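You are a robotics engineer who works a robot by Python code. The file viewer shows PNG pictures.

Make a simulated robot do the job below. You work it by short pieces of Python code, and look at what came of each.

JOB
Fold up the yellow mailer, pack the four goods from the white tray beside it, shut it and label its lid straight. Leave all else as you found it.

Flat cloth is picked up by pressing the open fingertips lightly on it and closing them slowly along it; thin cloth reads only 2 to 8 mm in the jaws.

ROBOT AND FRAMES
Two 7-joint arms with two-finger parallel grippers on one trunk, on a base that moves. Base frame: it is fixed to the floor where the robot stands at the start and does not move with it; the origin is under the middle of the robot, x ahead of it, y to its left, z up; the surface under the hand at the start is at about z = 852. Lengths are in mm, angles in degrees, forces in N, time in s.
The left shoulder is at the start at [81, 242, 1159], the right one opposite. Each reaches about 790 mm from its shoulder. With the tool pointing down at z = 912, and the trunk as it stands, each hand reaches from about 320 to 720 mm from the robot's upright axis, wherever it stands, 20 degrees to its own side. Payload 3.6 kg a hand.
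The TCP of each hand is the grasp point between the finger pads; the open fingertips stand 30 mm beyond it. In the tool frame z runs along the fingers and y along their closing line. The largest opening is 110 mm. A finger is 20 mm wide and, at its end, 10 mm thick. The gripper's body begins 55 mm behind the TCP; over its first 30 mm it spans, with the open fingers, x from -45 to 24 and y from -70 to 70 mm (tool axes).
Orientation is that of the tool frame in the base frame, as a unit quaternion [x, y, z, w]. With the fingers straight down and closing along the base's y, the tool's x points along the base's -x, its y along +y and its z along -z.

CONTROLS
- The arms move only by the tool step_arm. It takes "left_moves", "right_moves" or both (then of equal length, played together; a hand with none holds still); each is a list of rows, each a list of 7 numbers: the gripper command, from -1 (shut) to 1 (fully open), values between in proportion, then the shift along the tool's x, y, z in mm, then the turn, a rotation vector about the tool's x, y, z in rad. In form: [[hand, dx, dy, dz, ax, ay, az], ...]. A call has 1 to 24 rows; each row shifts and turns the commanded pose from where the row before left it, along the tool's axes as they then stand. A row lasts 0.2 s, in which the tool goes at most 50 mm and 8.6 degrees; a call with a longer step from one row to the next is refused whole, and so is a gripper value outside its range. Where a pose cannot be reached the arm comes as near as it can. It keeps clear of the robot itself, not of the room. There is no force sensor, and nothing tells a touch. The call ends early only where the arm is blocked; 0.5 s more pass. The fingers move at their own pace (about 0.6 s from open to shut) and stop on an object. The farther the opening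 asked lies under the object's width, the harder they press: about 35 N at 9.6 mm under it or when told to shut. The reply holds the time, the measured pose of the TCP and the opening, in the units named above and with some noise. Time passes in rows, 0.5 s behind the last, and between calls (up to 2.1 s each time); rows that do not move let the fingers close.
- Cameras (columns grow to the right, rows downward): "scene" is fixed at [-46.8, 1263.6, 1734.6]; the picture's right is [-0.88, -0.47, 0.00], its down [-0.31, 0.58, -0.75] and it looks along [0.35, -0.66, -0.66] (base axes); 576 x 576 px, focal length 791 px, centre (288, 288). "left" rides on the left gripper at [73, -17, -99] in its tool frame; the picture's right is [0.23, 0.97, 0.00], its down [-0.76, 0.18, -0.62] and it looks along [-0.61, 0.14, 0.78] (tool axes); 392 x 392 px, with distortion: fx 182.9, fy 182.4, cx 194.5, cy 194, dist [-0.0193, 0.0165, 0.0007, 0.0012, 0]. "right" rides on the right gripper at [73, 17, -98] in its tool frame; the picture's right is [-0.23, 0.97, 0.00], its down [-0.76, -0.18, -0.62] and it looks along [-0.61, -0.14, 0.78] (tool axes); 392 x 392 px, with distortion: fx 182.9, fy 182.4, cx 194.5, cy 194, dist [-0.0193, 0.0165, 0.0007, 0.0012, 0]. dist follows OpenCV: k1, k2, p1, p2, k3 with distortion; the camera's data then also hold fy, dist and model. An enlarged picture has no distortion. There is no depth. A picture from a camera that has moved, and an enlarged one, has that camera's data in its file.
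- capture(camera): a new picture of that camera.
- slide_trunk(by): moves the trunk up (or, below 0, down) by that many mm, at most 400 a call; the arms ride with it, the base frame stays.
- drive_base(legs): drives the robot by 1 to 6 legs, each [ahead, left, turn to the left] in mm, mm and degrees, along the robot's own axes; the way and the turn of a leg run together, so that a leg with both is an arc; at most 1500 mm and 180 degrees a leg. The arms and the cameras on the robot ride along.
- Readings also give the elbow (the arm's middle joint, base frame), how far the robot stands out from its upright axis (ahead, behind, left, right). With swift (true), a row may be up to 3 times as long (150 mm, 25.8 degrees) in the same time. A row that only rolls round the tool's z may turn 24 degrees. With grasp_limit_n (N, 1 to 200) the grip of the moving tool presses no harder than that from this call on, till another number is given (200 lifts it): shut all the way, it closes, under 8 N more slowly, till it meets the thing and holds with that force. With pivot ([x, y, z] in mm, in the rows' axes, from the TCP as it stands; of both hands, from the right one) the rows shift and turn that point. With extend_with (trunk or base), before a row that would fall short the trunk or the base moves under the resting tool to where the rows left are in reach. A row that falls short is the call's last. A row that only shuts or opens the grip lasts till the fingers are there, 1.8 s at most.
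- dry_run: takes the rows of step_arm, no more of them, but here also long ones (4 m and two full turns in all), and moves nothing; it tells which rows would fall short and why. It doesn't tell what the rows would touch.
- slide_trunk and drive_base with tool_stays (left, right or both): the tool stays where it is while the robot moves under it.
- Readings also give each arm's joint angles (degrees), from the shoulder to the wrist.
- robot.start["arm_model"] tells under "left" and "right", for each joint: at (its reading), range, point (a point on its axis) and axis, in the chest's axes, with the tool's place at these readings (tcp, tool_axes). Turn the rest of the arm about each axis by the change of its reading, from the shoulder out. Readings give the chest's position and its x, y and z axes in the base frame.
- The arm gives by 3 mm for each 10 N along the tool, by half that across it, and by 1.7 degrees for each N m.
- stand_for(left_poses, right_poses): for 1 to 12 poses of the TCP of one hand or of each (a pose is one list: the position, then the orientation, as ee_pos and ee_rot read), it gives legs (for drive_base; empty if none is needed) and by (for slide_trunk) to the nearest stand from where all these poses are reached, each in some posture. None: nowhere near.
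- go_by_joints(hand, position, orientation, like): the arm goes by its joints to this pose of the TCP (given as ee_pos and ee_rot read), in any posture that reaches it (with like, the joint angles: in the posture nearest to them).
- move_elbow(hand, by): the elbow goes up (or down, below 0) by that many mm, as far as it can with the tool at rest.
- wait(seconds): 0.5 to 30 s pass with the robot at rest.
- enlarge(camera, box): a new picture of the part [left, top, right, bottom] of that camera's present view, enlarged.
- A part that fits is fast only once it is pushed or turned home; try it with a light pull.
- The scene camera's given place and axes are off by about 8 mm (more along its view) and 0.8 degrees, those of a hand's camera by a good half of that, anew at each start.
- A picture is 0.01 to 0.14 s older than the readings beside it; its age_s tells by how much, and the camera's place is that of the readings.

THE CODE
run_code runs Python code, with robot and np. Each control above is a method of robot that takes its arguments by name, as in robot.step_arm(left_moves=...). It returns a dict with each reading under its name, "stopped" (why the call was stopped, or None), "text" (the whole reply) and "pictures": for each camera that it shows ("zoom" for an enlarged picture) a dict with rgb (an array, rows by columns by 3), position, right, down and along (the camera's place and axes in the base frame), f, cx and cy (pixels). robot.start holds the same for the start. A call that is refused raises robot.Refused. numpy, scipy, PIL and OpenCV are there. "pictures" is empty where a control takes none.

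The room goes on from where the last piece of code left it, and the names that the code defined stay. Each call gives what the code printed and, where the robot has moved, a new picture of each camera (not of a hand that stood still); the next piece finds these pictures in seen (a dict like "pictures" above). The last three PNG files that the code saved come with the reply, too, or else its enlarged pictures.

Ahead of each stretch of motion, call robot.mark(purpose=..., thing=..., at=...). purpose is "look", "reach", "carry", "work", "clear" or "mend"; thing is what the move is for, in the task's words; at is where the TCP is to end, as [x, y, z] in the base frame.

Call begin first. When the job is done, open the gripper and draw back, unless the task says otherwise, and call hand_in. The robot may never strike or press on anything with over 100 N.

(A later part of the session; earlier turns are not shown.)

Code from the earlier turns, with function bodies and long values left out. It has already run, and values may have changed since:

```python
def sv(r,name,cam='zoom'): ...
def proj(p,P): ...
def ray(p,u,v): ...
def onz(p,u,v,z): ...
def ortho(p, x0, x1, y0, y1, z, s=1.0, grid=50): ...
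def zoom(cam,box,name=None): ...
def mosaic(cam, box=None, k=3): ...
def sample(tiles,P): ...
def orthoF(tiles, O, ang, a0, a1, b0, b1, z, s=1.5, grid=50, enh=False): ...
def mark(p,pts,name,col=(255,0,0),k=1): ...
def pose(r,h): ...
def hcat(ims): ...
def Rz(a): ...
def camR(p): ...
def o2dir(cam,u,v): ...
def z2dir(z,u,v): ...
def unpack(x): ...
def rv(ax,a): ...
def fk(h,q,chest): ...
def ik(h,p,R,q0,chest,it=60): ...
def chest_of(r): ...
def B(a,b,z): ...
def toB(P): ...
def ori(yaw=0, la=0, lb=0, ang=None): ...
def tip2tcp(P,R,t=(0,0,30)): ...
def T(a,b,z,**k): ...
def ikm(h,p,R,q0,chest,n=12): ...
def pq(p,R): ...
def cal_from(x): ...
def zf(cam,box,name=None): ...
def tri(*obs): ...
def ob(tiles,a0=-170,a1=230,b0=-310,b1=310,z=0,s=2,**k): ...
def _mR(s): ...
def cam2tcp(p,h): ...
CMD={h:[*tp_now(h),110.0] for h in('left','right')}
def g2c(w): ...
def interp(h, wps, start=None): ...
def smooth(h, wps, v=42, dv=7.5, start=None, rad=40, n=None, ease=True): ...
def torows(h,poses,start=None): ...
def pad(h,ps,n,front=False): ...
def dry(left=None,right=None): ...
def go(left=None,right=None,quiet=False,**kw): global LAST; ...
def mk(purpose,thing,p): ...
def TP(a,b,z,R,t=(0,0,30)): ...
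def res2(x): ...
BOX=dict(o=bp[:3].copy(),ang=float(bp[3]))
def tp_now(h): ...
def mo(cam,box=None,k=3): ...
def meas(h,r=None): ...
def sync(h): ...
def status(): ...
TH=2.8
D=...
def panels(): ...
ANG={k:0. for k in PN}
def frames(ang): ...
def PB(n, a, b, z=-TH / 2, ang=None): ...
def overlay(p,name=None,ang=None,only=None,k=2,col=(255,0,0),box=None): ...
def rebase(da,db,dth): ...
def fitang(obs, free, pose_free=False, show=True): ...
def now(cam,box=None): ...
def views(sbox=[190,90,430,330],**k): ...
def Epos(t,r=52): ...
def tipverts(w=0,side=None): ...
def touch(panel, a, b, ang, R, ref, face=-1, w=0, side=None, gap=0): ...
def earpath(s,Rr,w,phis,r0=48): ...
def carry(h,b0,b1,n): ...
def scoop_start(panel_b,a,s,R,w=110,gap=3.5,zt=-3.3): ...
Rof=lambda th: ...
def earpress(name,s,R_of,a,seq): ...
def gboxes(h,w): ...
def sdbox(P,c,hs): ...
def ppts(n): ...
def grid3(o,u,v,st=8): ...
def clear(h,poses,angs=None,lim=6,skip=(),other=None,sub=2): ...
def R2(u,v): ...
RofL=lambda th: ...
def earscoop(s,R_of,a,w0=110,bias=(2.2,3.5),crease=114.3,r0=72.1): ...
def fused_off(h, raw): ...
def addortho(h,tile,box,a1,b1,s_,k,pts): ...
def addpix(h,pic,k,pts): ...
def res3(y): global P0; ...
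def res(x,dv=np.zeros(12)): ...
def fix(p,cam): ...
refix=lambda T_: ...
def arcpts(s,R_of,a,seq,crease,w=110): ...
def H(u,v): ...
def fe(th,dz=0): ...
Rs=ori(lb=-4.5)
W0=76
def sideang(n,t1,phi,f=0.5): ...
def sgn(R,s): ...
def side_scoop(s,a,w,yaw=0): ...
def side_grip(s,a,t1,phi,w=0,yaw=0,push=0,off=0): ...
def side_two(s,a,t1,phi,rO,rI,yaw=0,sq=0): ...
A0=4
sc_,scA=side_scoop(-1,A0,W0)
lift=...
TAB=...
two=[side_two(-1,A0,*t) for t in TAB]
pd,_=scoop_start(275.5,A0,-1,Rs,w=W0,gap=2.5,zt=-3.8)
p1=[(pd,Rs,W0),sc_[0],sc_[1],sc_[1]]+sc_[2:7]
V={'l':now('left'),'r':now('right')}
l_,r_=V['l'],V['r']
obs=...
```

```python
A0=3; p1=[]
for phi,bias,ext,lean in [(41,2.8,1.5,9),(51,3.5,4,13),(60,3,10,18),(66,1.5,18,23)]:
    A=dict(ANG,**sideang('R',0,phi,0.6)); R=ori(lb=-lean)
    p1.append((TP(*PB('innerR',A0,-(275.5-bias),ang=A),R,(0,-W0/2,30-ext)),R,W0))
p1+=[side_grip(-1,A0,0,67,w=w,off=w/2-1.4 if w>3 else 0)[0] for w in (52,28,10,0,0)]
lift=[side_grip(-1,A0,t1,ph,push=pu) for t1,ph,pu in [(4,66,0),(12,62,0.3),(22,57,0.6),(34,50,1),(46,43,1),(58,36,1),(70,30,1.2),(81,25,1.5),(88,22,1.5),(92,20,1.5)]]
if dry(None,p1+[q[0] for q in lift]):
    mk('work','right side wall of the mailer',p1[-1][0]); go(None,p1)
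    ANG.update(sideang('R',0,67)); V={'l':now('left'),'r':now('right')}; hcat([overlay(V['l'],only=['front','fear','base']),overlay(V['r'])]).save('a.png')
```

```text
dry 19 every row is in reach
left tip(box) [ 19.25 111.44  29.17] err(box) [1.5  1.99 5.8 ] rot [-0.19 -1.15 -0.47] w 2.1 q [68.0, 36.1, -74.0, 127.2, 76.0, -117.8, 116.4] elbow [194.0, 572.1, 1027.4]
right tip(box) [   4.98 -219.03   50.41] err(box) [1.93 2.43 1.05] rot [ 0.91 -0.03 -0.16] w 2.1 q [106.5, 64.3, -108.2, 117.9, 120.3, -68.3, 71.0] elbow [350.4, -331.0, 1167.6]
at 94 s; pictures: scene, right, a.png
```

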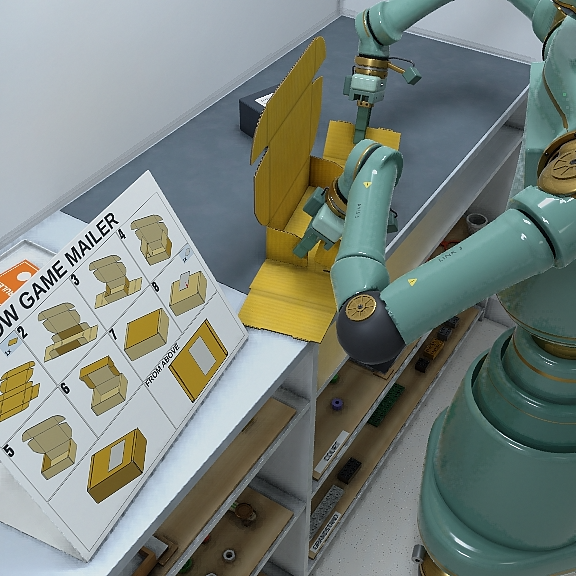

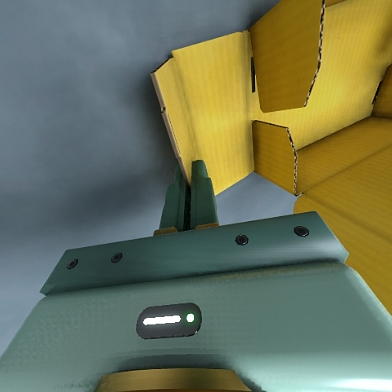

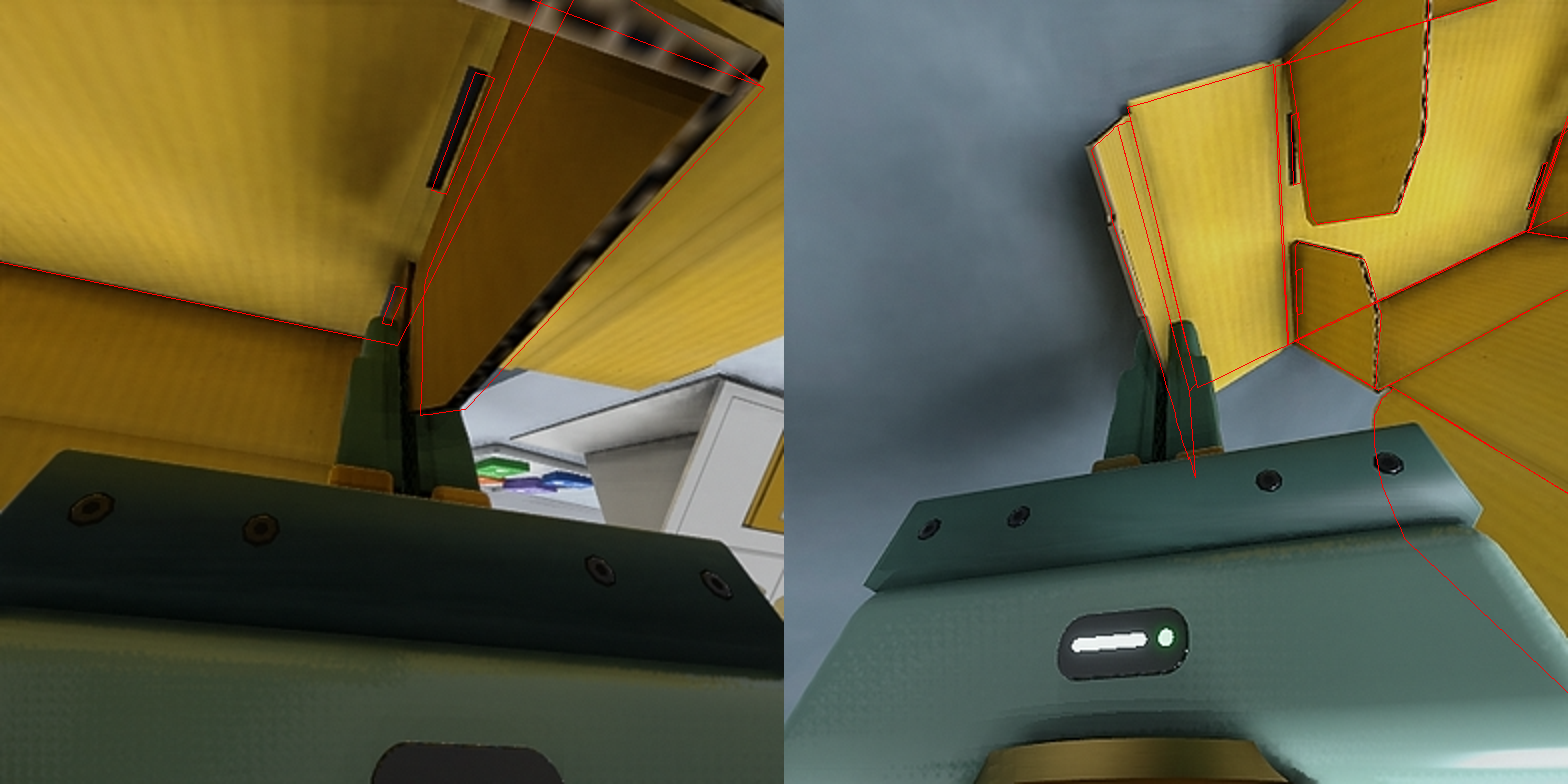

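```python
p,R,w=CMD['left']; pL=[(p+Rz(BOX['ang'])@[1,1,-1.5],R,0)]
mk('work','right side wall of the mailer',lift[-1][0][0]); go(pL,[q[0] for q in lift])
ANG.update(sideang('R',91,21)); V=views([230,60,430,260])
```

```text
left tip(box) [ 19.93 111.2   30.17] err(box) [1.28 1.08 8.34] rot [-1.06 -0.95 -0.21] w 2.1 q [67.6, 36.7, -73.4, 127.0, 75.7, -116.3, 115.5] elbow [194.5, 573.9, 1027.2]
right tip(box) [   4.22 -100.06  125.6 ] err(box) [ 1.42 -0.55  0.2 ] rot [-0.67  0.22 -0.48] w 2.1 q [129.1, 7.4, -120.8, 97.1, 147.5, -103.4, 112.9] elbow [401.5, -58.2, 1304.3]
at 96 s; pictures: scene, right, a.png, b.png, c.png
```

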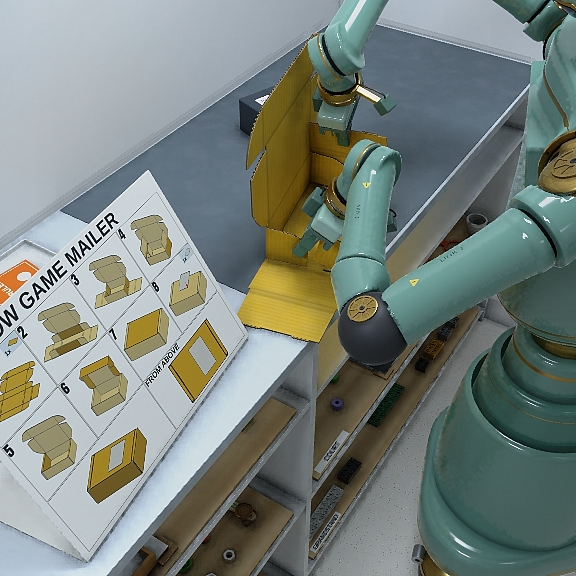

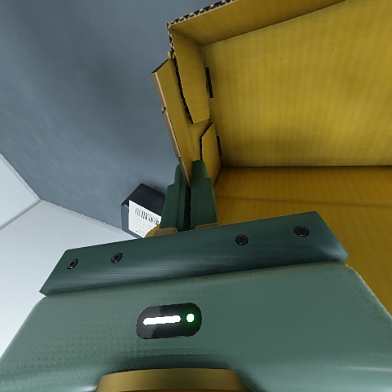

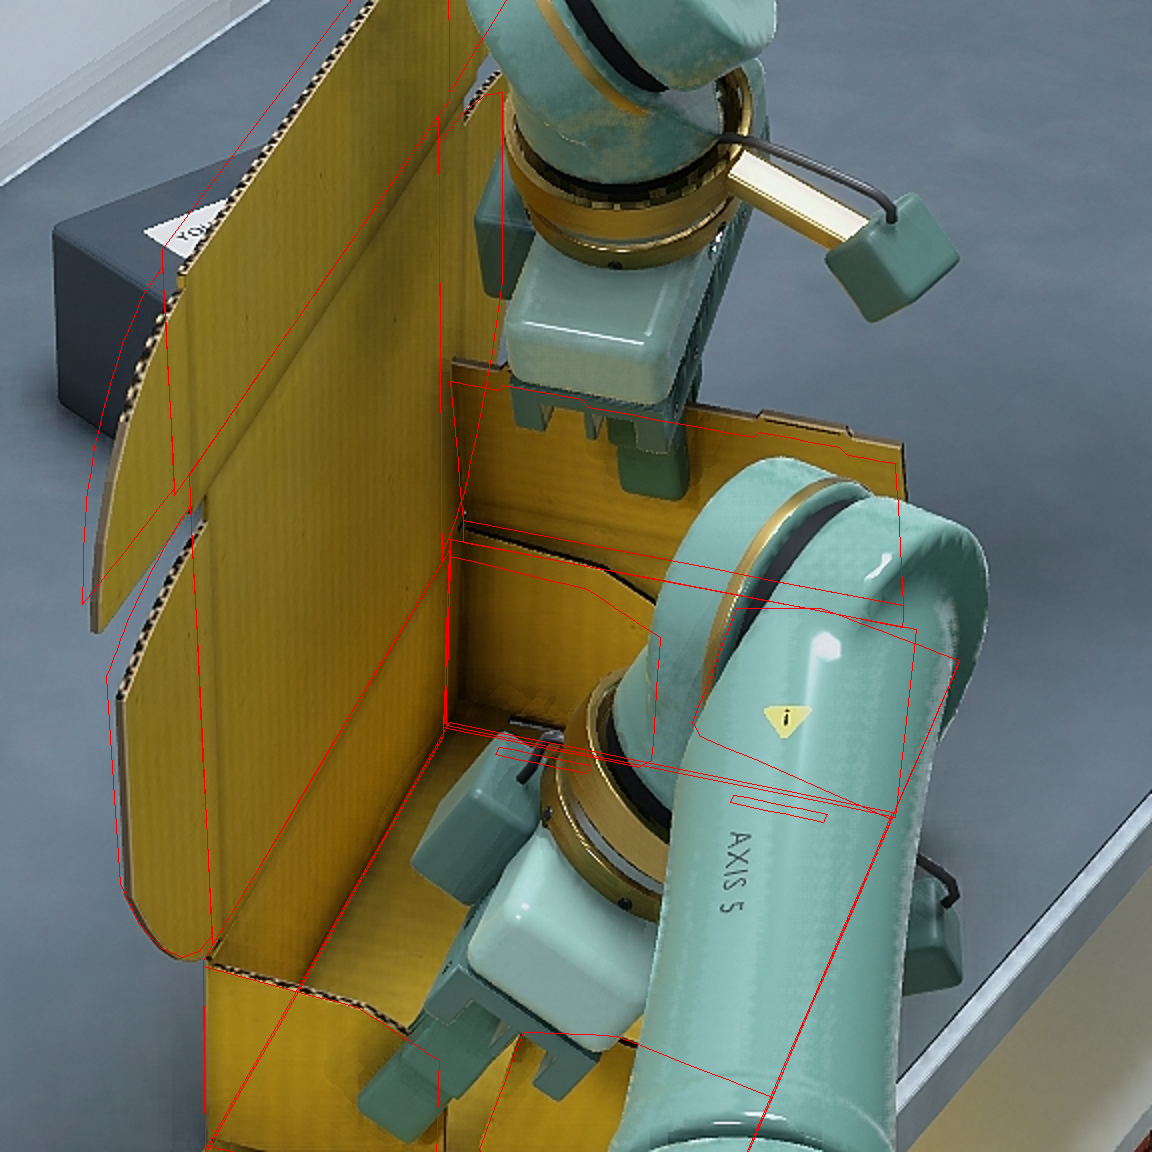

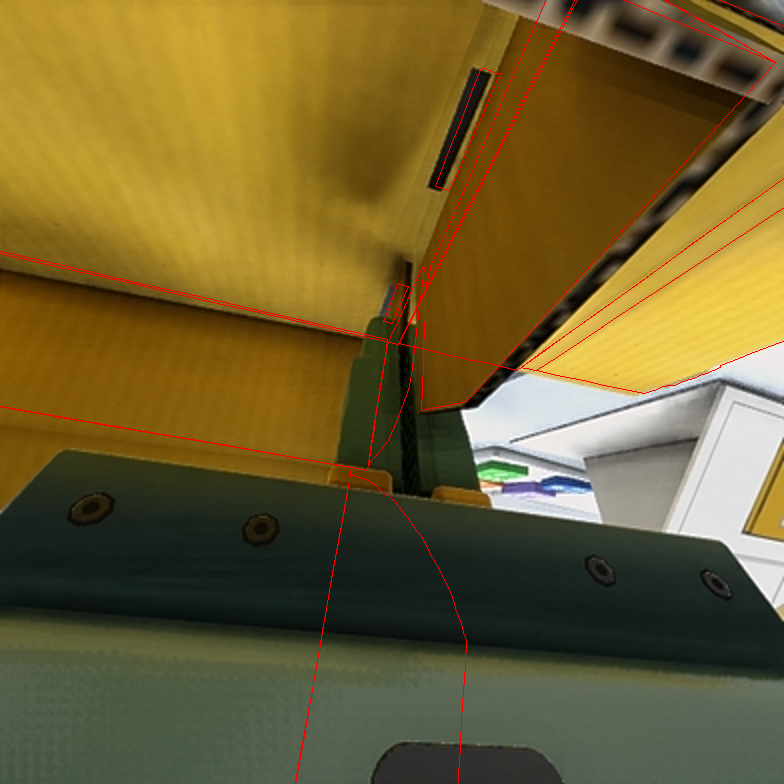

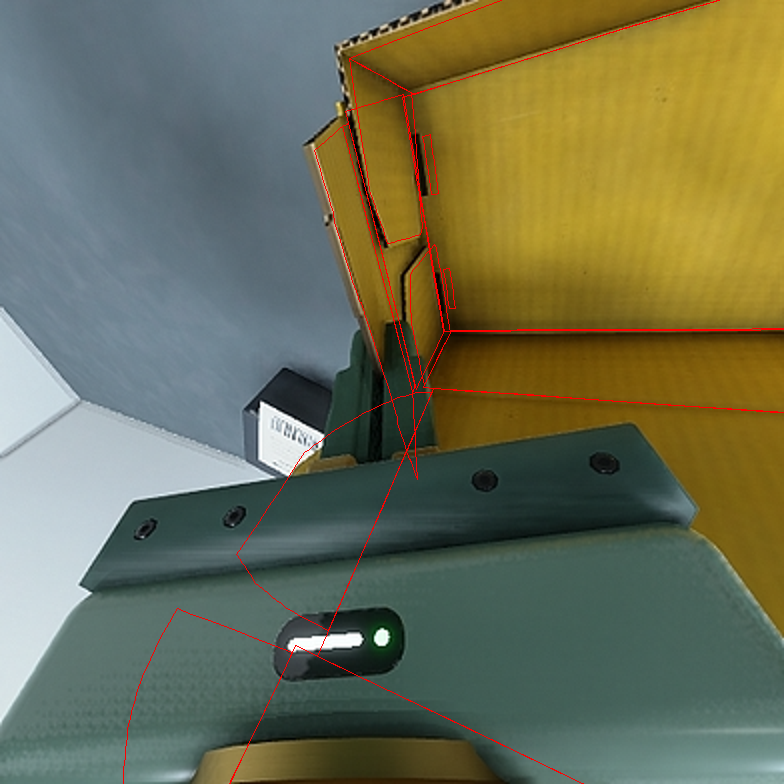

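```python
bk=[side_grip(-1,A0,t1,ph,push=pu)[0] for t1,ph,pu in [(88,22,5),(80,26,6),(69,30,6),(58,34,6),(48,37,6)]]
p,R,_=bk[-1]
bk+=[(p,R,36),(p+R@[0,-2,-20],R,56),(p+R@[0,-12,-42],R,61)]
if dry(None,bk):
    mk('clear','right side wall of the mailer',bk[-1][0]); go(None,bk)
    ANG.update(sideang('R',45,37)); V=views([230,60,430,260])
```

```text
dry 8 every row is in reach
left tip(box) [ 20.22 110.84  29.32] err(box) [1.58 0.4  7.5 ] rot [-0.13 -0.92 -0.6 ] w 2.1 q [67.8, 36.2, -73.9, 126.8, 75.8, -117.1, 115.5] elbow [198.8, 571.9, 1027.1]
right tip(box) [   4.71 -193.02  147.1 ] err(box) [1.72 0.67 1.55] rot [0.06 0.01 0.04] w 61.3 q [127.7, 47.0, -112.5, 116.5, 135.0, -90.7, 95.1] elbow [381.8, -264.7, 1260.6]
at 99 s; pictures: scene, right, a.png, b.png, c.png
```

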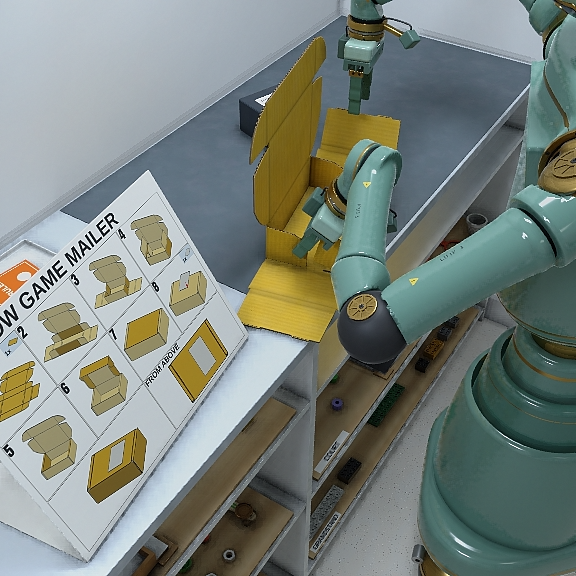

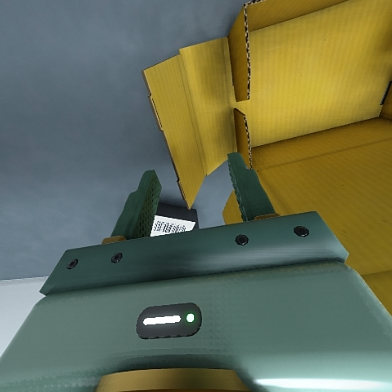

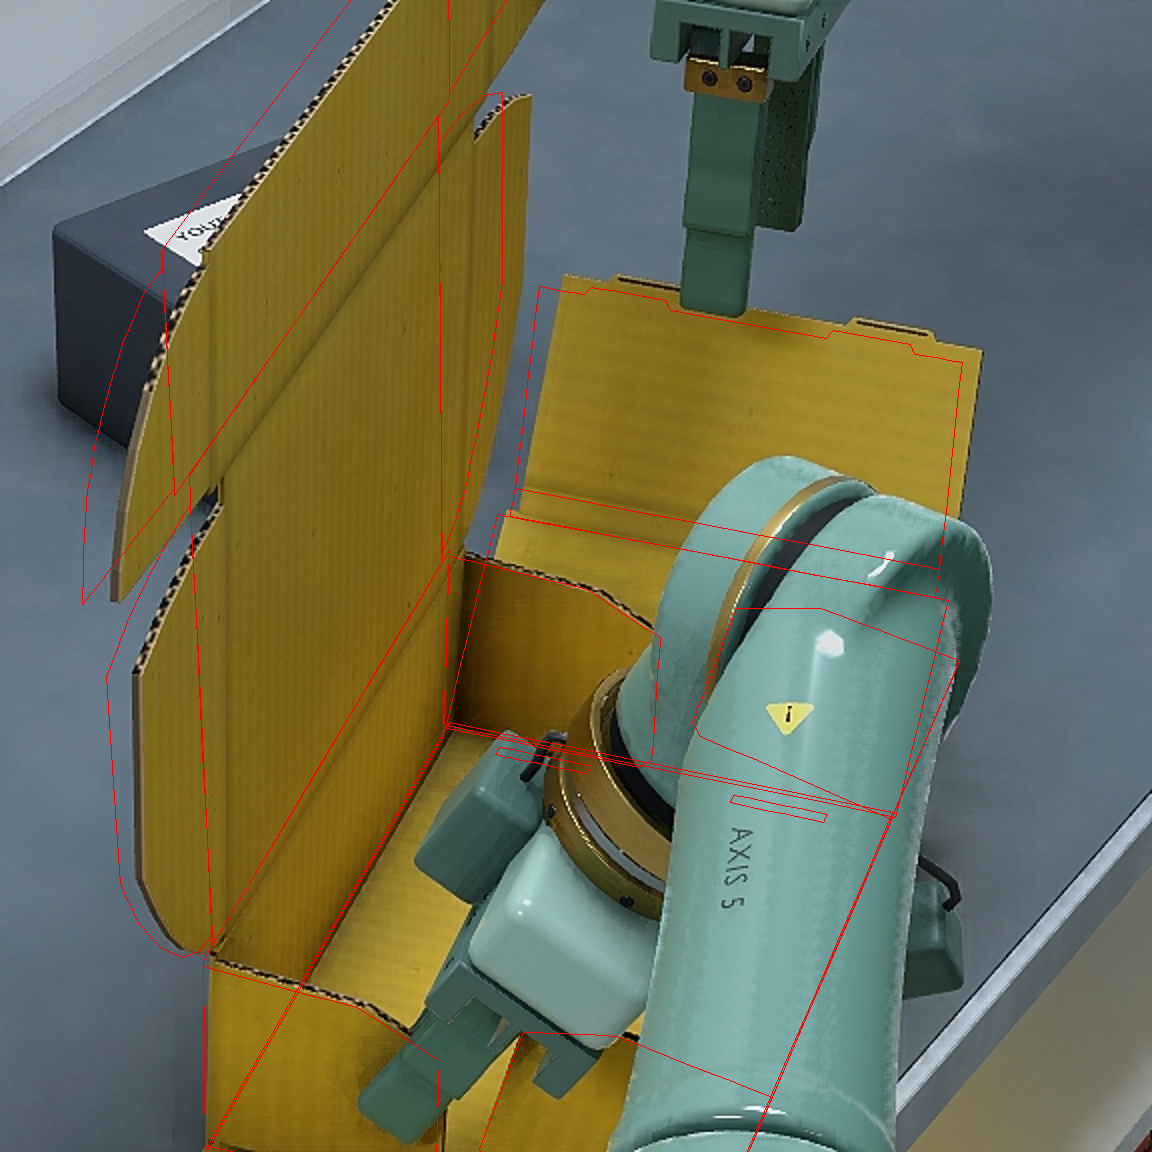

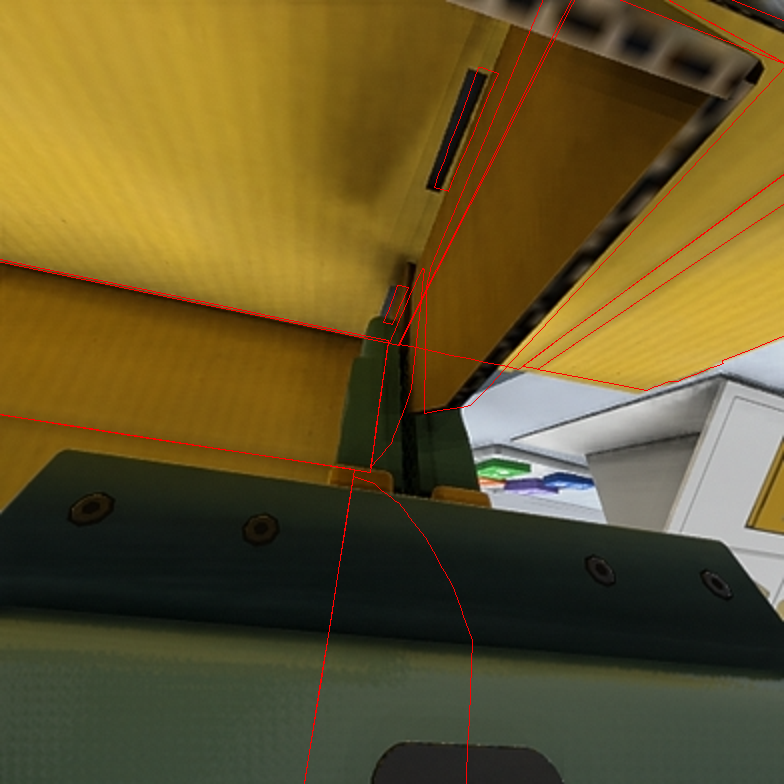

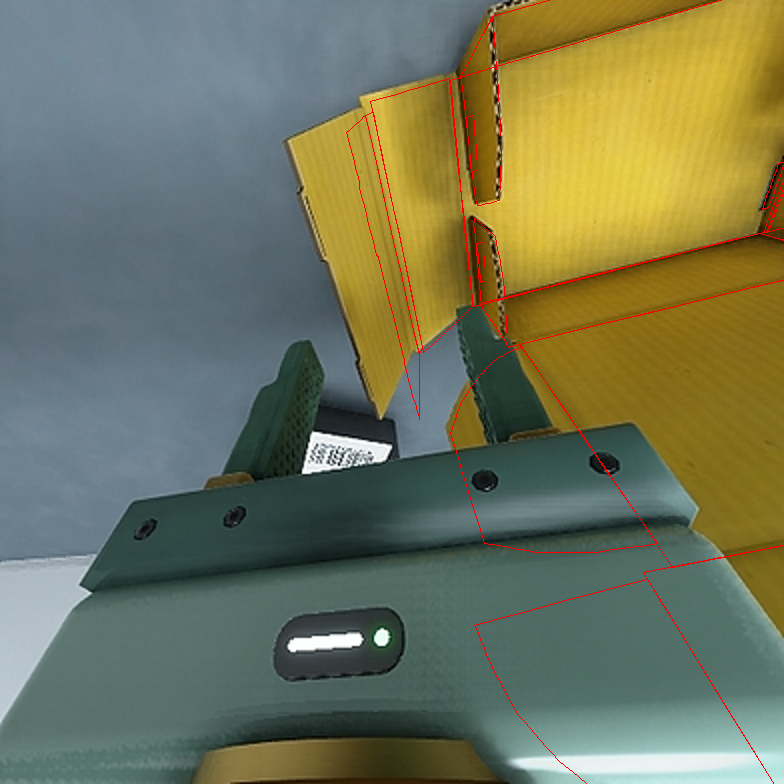

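```python
s_,l_,r_=V['s'],V['l'],V['r']
obs=[(l_,'base',(-56.3,111.7,0),*H(478,71)),(l_,'base',(-24.6,111.7,0),*H(434,190)),(l_,'base',((75,-100,0),(75,100,0)),*H(5,262)),
(r_,'outerR',(-77.7,-194.8),*H(362,97)),(r_,'innerR',(-70.5,-275.5),*H(287,142)),(r_,'innerR',(70.5,-275.5),*H(381,418)),(r_,'bearR',(131.2,-187.1),*H(494,237)),(r_,'fearR',(-131.2,-187.1),*H(499,199)),(r_,'front',(-146.3,-115.3),*H(492,9)),(r_,'outerR',(-77.7,-127),*H(443,75)),
(s_,'innerR',(70.5,-275.5),*H(565,276)),(s_,'innerR',(-70.5,-275.5),*H(982,352)),(s_,'outerR',(77.7,-194.8),*H(506,511)),(s_,'back',(148.7,115.3),*H(209,954)),(s_,'back',(148.7,-115.3),*H(461,549)),
(s_,'flap',(375.8,118.4),*H(205,252)),(s_,'cherryL',(310.5,184.3),*H(115,601)),(s_,'dustL',(281,172),*H(137,671)),(s_,'dustR',(281,-172),*H(529,96))]
fitang(obs,['outerR','stripR','innerR','front','fearR','bearR','back','lid'],True)
```

```text
{'outerR': np.float64(42.9), 'stripR': np.float64(5.9), 'innerR': np.float64(19.9), 'front': np.float64(75.8), 'fearR': np.float64(90.3), 'bearR': np.float64(91.1), 'back': np.float64(90.4), 'lid': np.float64(0.4), 'da': np.float64(-0.5), 'db': np.float64(-2.3), 'dth': np.float64(-0.5)} max res 1.7 {'o': array([427.59, 216.66, 855.3 ]), 'ang': np.float64(9.333942209555886)}
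at 99 s; pictures: none, as the robot has not moved
```

```python
sync('right'); A0=2
two=[side_two(-1,A0,*t) for t in TAB]
R60=two[0][0][1]; w=two[0][0][2]; It=(0,w/2,29.5)
def Ipos(u,z,R): return TP(A0,-u,z,R,It)
Ra=ori(lb=-22); Rb=ori(lb=-48)
ap=smooth('right',[(Ipos(205,152,Ra),Ra,w),(Ipos(232,122,Rb),Rb,w),(Ipos(214,96,R60),R60,w)],v=30,dv=8.2,rad=10,ease=False)
I1=toB(two[0][0][0]+R60@np.array(It)); print(I1)
push=[(Ipos(u,z,R60),R60,w) for u,z in ((199,97),(183,99),(166,100),(150,99))]
clear('right',ap,other=[CMD['left']])
p,R,_=CMD['left']; pL=[(p+[0,0,-2],R,0)]
p1=ap+push+[q[0] for q in two[:6]]
if dry(pL,p1):
    mk('work','right side wall of the mailer',p1[-1][0]); go(pL,p1)
    ANG.update(sideang('R',86,92)); V=views([230,60,430,260])
```

```text
[   2.   -133.55   94.73]
right close: {}
dry 17 every row is in reach
left tip(box) [ 19.94 113.91  29.55] err(box) [1.81 0.92 9.79] rot [-0.04 -0.7  -0.41] w 2.1 q [68.1, 36.1, -73.8, 126.7, 76.6, -117.6, 115.8] elbow [198.9, 569.8, 1026.3]
right tip(box) [  0.41 -99.73  70.57] err(box) [-1.86 -1.13  0.86] rot [ 0.12 -0.48 -0.22] w 61.3 q [123.9, 38.6, -125.3, 118.0, 118.4, -49.9, 85.5] elbow [410.5, -220.9, 1249.8]
at 103 s; pictures: scene, right, a.png, b.png, c.png
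```

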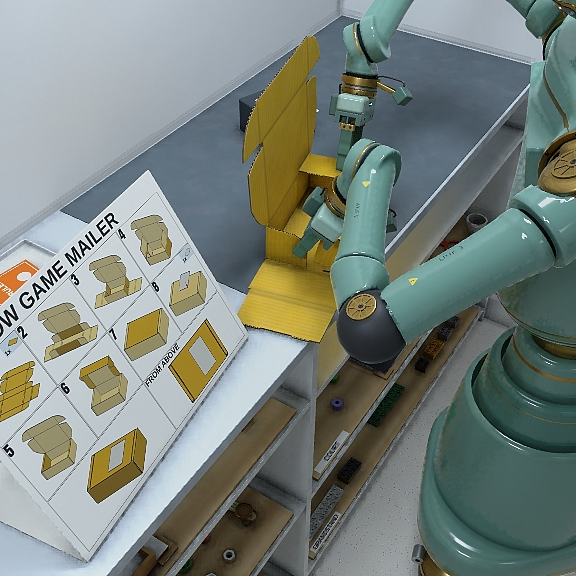

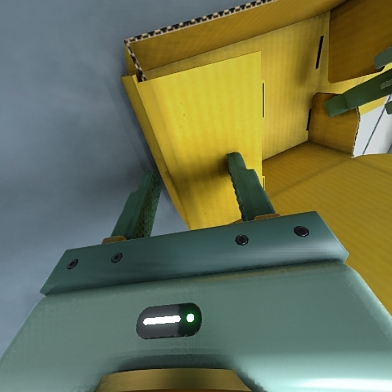

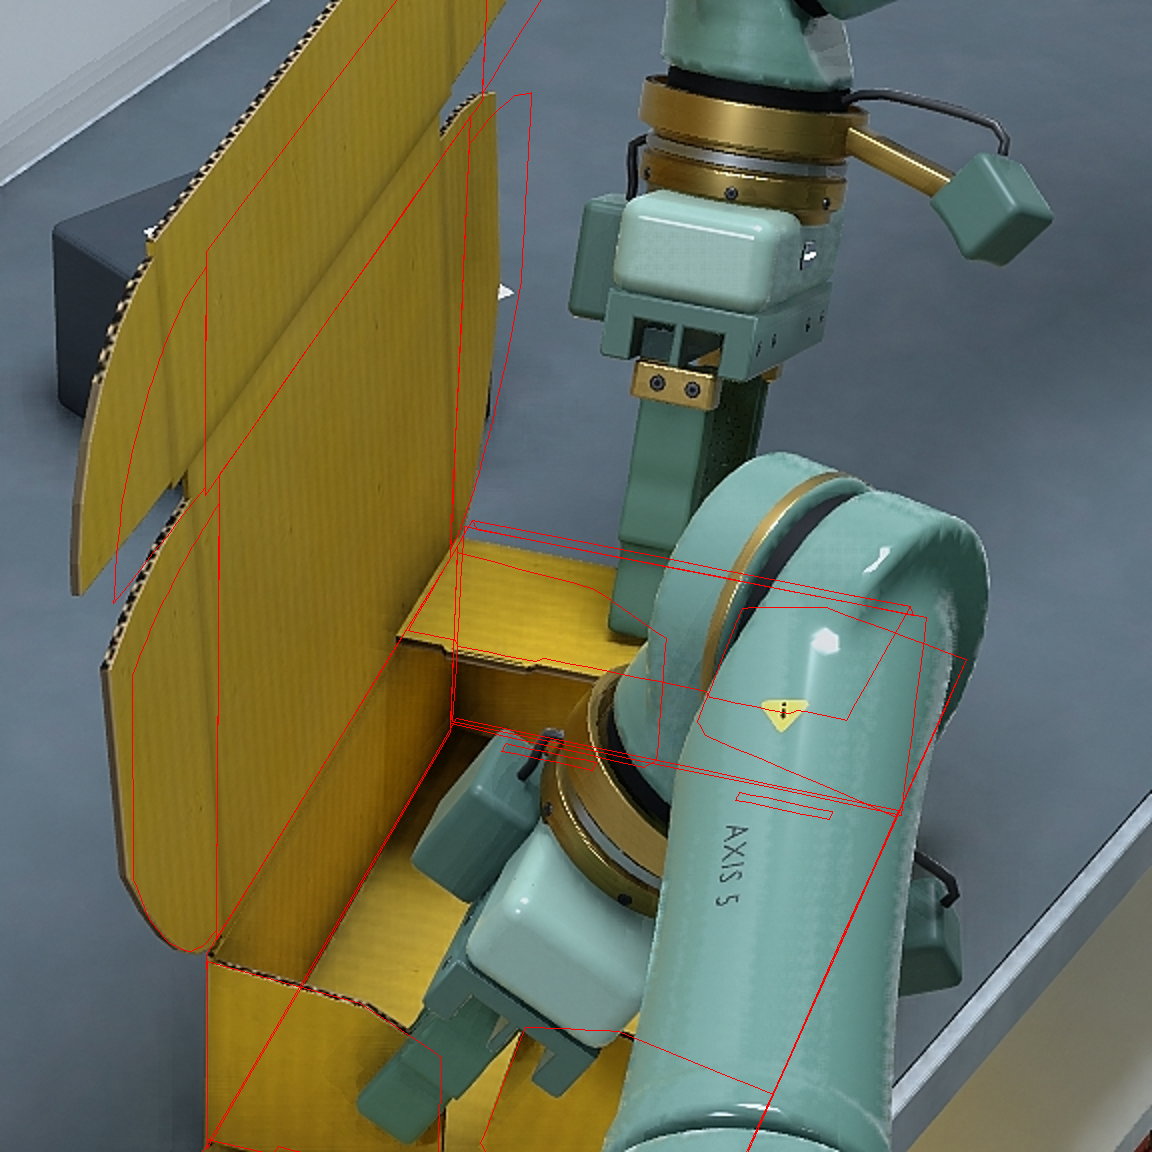

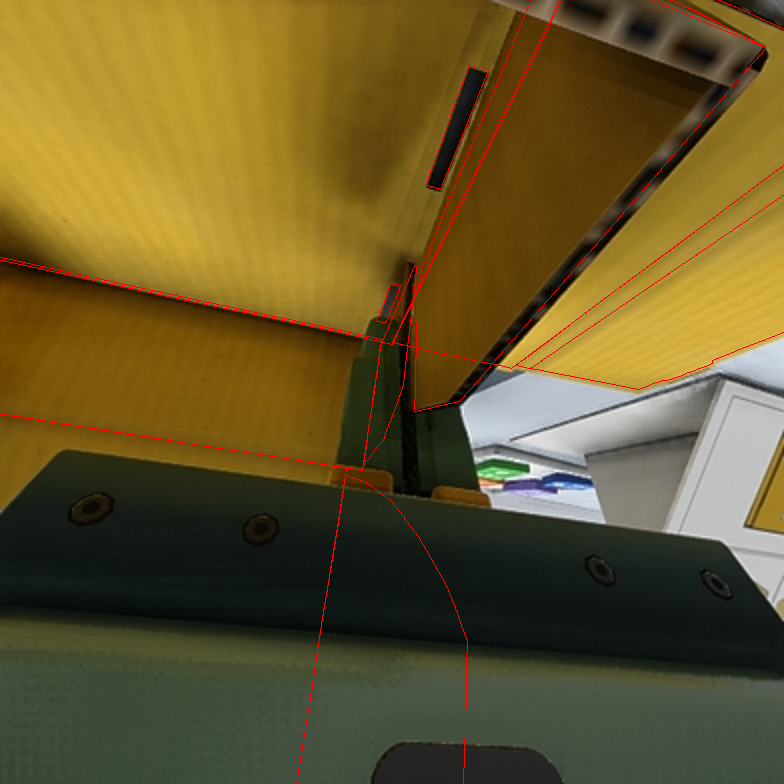

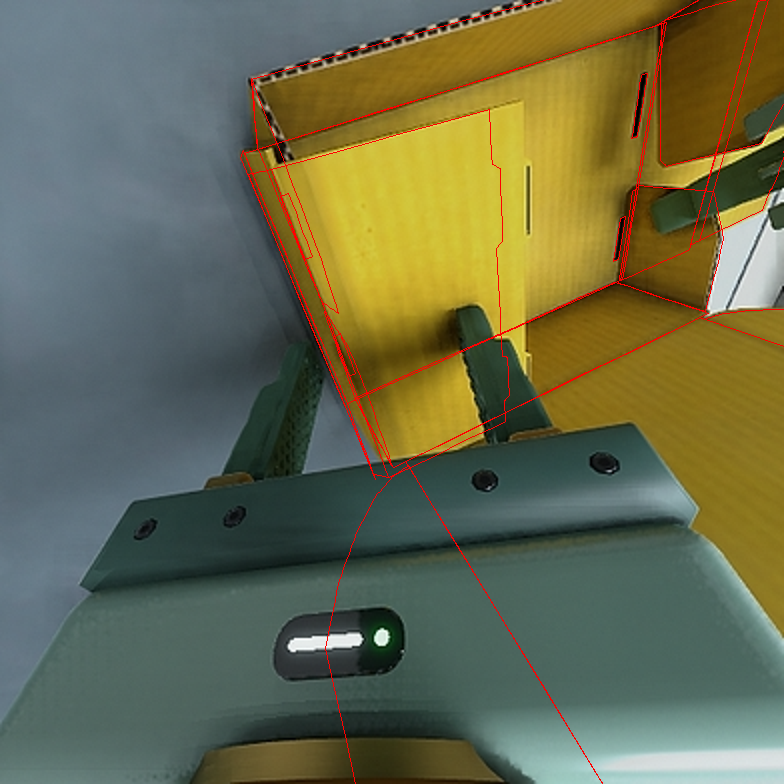

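```python
s_,l_,r_=V['s'],V['l'],V['r']
zr=now('right',[100,50,200,150]); zs=now('scene',[290,140,350,200])
obs=[(r_,'outerR',(-77.7,-194.8,-TH),*H(241,152)),(r_,'innerR',(-70.5,-275.5,-TH),*H(523,100)),(s_,'innerR',(70.5,-275.5,-TH),*H(398,635)),(r_,'innerR',((0,-275.5,-TH),(50,-275.5,-TH)),*H(526,300)),(r_,'front',(-146.3,-115.3),*H(252,79))]
fitang(obs,['outerR','stripR','innerR','front'])
ANG['lid']=-3
hcat([overlay(zr,only=['outerR','stripR','innerR','fearR']),overlay(zs,only=['outerR','stripR','innerR','bearR'],k=1)]).save('a.png')
```

```text
{'outerR': np.float64(90.3), 'stripR': np.float64(79.6), 'innerR': np.float64(1.1), 'front': np.float64(75.8)} max res 3.6 {'o': array([427.59, 216.66, 855.3 ]), 'ang': np.float64(9.333942209555886)}
at 103 s; pictures: a.png
```

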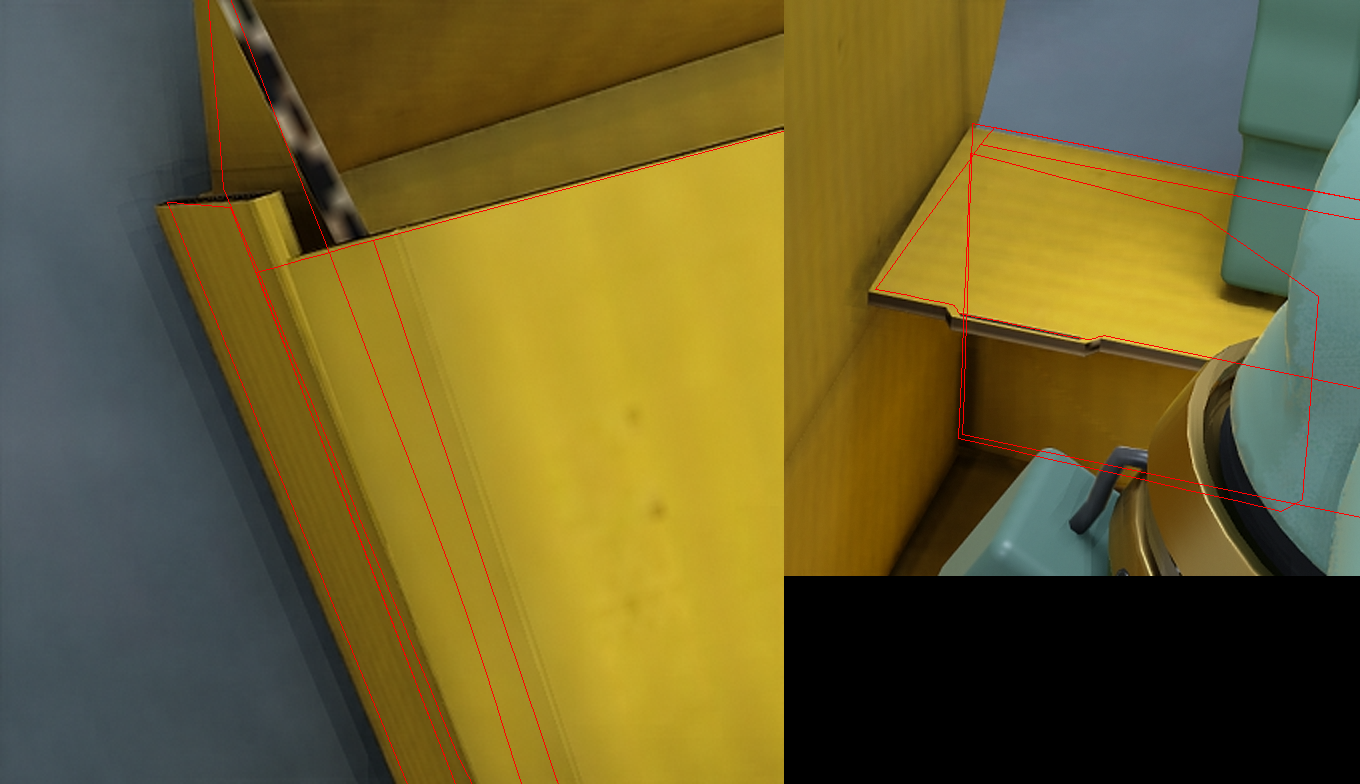

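```python
def side_two2(s,a,t1,t2,t3,rO,rI,yaw=0,sq=0,la=0):
    n='L' if s>0 else 'R'; A=dict(ANG,**{'outer'+n:t1,'strip'+n:t2,'inner'+n:t3})
    PO=PB('outer'+n,a,s*(D['ow']-rO),-TH,A); PI=PB('inner'+n,a,s*(D['st']+rI),-TH,A); d=PI-PO
    lean=np.degrees(np.arctan2(d[2],-s*d[1])); R=ori(yaw=yaw,lb=s*lean)
    return (TP(*((PO+PI)/2),R,(0,0,29.5)),R,max(0,np.linalg.norm(d)-sq)),A,lean
TAB2=[(90,74,18,15,43),(90,76,30,20,43),(90,78,42,26,43),(90,80,53,31,43),(90,82,63,36,43),(90,84,71,39,43),(90,86,78,41,43),(90,88,84,42,43),(90,90,88,43,43)]
two=[side_two2(-1,A0,*t,sq=1) for t in TAB2]
for t,q in zip(TAB2,two): print(t,round(q[2],1),round(q[0][2],1),toB(q[0][0]),PB('innerR',0,-278.5,ang=q[1]))
last=side_two2(-1,A0,90,90,90,43,43,sq=4.5)[0]
p2=[q[0] for q in two]+[last,last]
if dry(None,p2):
    mk('work','right side wall of the mailer',p2[-1][0]); go(None,p2)
    ANG.update(outerR=90,stripR=90,innerR=90,front=85)
    V={'s':now('scene',[290,140,370,220]),'r':now('right',[110,40,270,200]),'l':now('left')}
    hcat([overlay(V['r'],only=['xx']),overlay(V['s'],only=['xx'],k=1)]).save('a.png'); hcat([overlay(V['r'],only=['outerR','stripR','innerR','fearR','front','base']),overlay(V['l'],only=['front','fear','base'])]).save('b.png')
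```

```text
(90, 74, 18, 15, 43) 18.1 55.2 [   2.   -105.44   93.58] [  0.   -38.31  71.8 ]
(90, 76, 30, 20, 43) 12.7 52.5 [   2.   -103.36   86.46] [  0.   -41.06  53.59]
(90, 78, 42, 26, 43) 9.0 48.1 [   2.   -103.34   78.77] [  0.   -48.06  36.6 ]
(90, 80, 53, 31, 43) 5.7 42.3 [   2.   -104.42   72.32] [  0.   -58.    22.76]
(90, 82, 63, 36, 43) 4.5 35.6 [   2.   -107.07   66.65] [  0.   -69.67  12.25]
(90, 84, 71, 39, 43) 3.0 29.2 [   2.   -109.47   63.06] [  0.   -80.85   5.44]
(90, 86, 78, 41, 43) 1.7 23.0 [   2.   -111.88   60.64] [  0.   -91.74   1.03]
(90, 88, 84, 42, 43) -0.2 17.2 [   2.   -113.82   59.27] [   0.   -101.87   -1.45]
(90, 90, 88, 43, 43) 0.3 12.7 [   2.   -116.31   58.34] [   0.   -109.61   -2.45]
dry 11 every row is in reach
left tip(box) [ 19.85 114.88  29.44] err(box) [1.66 1.97 9.65] rot [-0.1  -0.84 -0.62] w 2.1 q [68.2, 36.1, -73.7, 126.4, 76.5, -117.4, 115.3] elbow [198.0, 571.3, 1024.1]
right tip(box) [   1.01 -111.81   44.34] err(box) [-1.28  4.28 16.03] rot [ 1.55 -0.56 -0.13] w 24.5 q [124.3, 24.3, -127.3, 112.0, 121.1, -66.4, 99.6] elbow [423.9, -147.6, 1262.9]
at 105 s; pictures: scene, right, a.png, b.png
```

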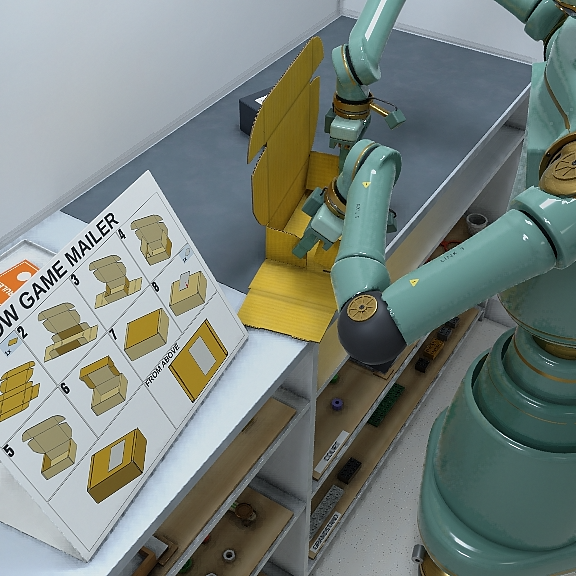

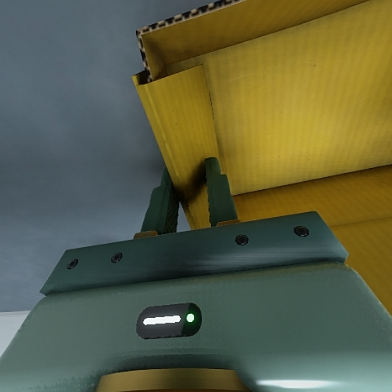

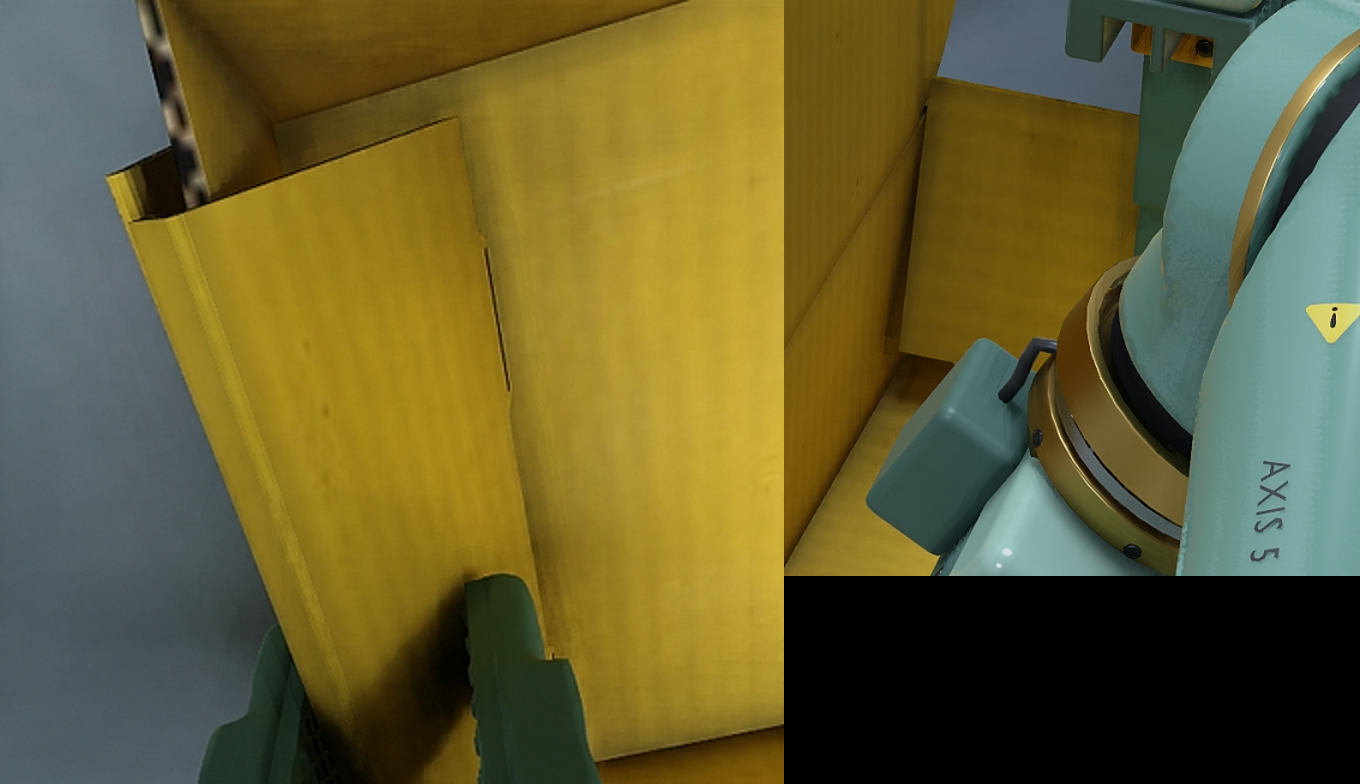

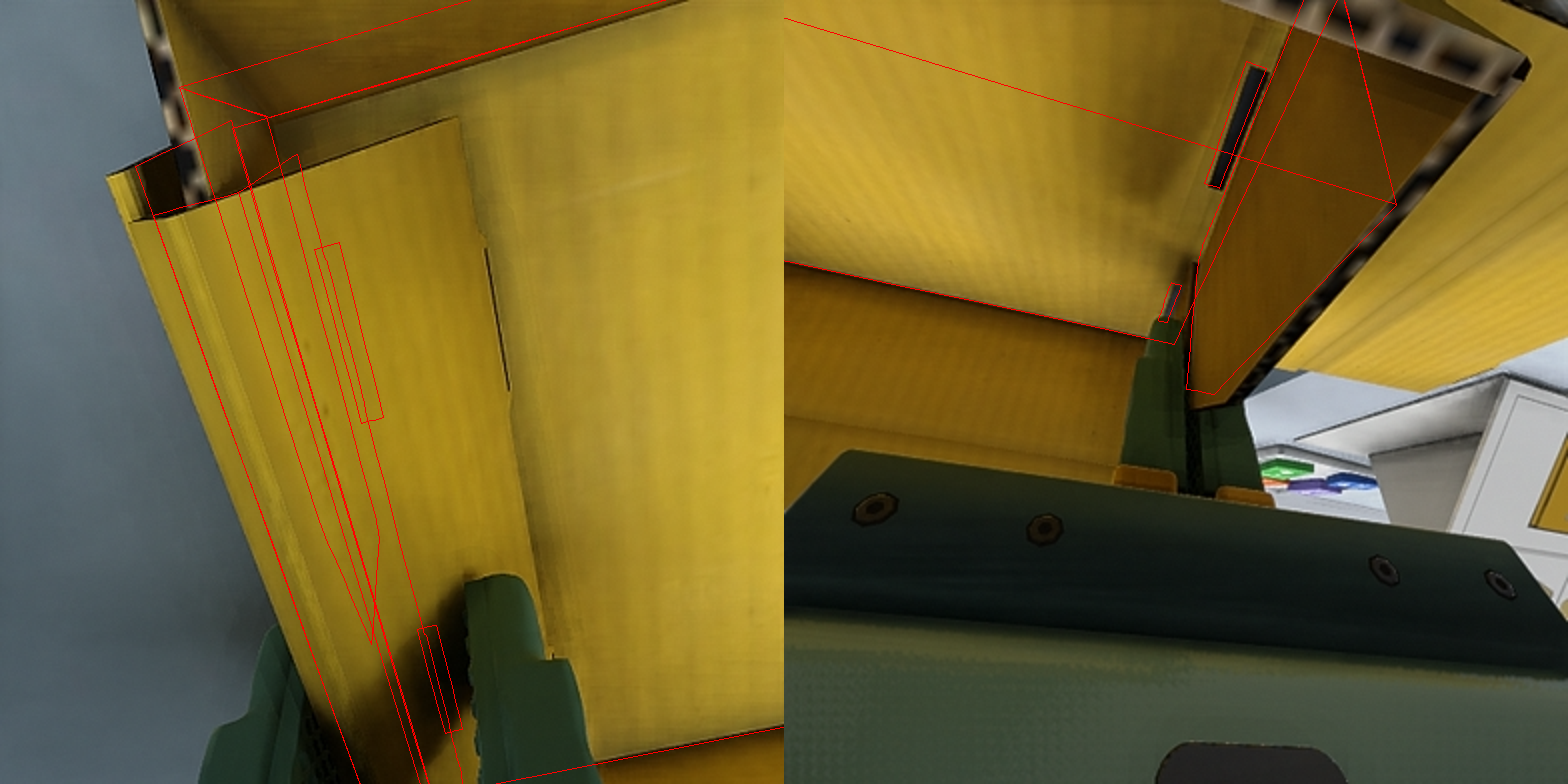

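```python
pm,Rm=meas('right'); p,R,w=CMD['right']
tgt=p+(pm-p)*0.75
pR=[((p+tgt)/2,R,14),(tgt,R,20),(tgt,R,20)]
mk('mend','right side wall of the mailer',tgt); go(None,pR)
V={'r':now('right',[110,40,270,200])}; r_=V['r']
ANG.update(front=75.8,stripR=60,innerR=95); overlay(r_,'a.png',only=['outerR','stripR','innerR','fearR','front','base'])
```

```text
left tip(box) [ 19.69 115.44  29.61] err(box) [1.47 2.45 9.8 ] rot [-0.05 -0.91 -0.4 ] w 2.1 q [68.3, 36.2, -73.7, 126.9, 76.8, -117.9, 116.1] elbow [198.0, 571.3, 1024.1]
right tip(box) [   0.98 -110.71   43.74] err(box) [-0.27  2.23  3.41] rot [ 1.43 -0.39 -0.26] w 24.9 q [124.6, 24.0, -127.2, 112.2, 121.4, -66.6, 100.1] elbow [420.2, -148.1, 1266.3]
at 106 s; pictures: scene, a.png
```

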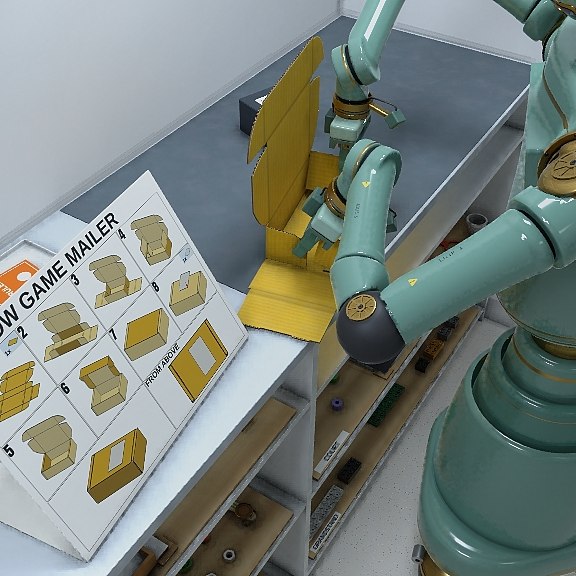

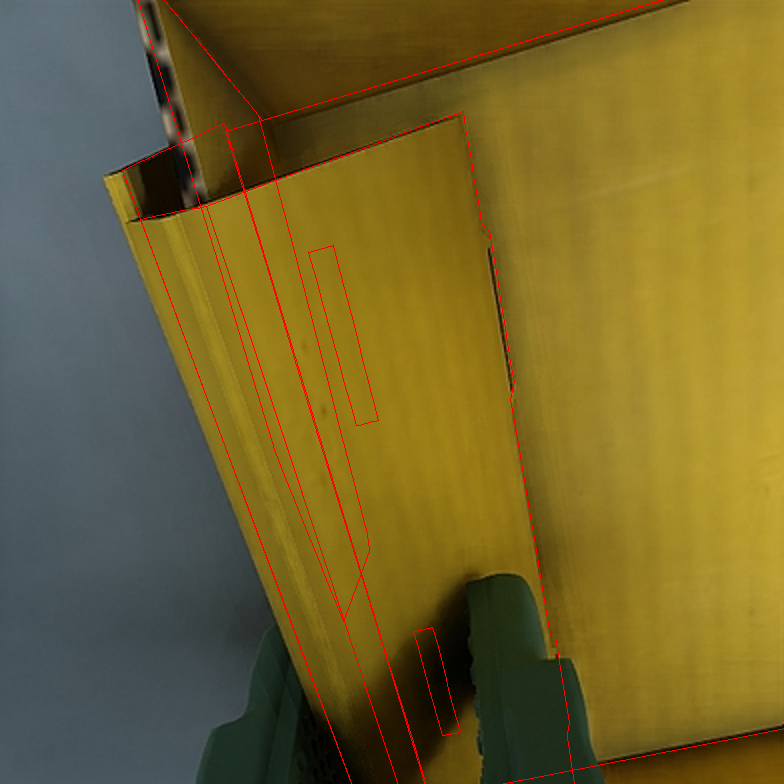

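```python
pm,Rm=meas('left'); p,R,w=CMD['left']; Rb=Rz(BOX['ang'])
q1=pm+Rb@[0,0,-2]; q2=pm+Rb@[4,0,4]; Rq=ori(la=-27,ang=11.0); 
pL=[(q1,R,0),(q2,Rq,0),(q2+Rb@[2,0,3],Rq,24)]
RP=ori(yaw=-90,la=-4)
st=(q2+Rb@[2,0,3],Rq,24)
pL+=smooth('left',[(TP(12,117,92,ori(yaw=-8,la=-22)),ori(yaw=-8,la=-22),34),(TP(0,117,98,ori(yaw=-60,la=-8)),ori(yaw=-60,la=-8),36),(TP(0,117,82,RP),RP,36)],start=st,v=30,dv=8.3,rad=10)
ANG.update(back=80,lid=-3)
clear('left',pL[4:],other=[CMD['right']])
if dry(pL):
    mk('mend','left ears of the mailer',pL[-1][0]); go(pL)
    V=views([200,60,430,290])
```

```text
left close: {}
dry 17 every row is in reach
left tip(box) [  1.24 117.31  81.78] err(box) [ 1.18  0.35 -0.23] rot [-0.07 -0.1  -0.08] w 36.0 q [78.4, 30.7, -64.3, 112.2, 126.5, -138.7, 32.1] elbow [235.0, 555.1, 1064.5]
right tip(box) [   2.14 -111.9    42.88] err(box) [0.92 1.58 2.56] rot [ 0.4  -0.34 -0.15] w 21.3 q [124.7, 23.4, -127.5, 111.9, 121.9, -67.3, 100.3] elbow [422.6, -144.9, 1267.3]
at 110 s; pictures: scene, right, left, a.png, b.png, c.png
```

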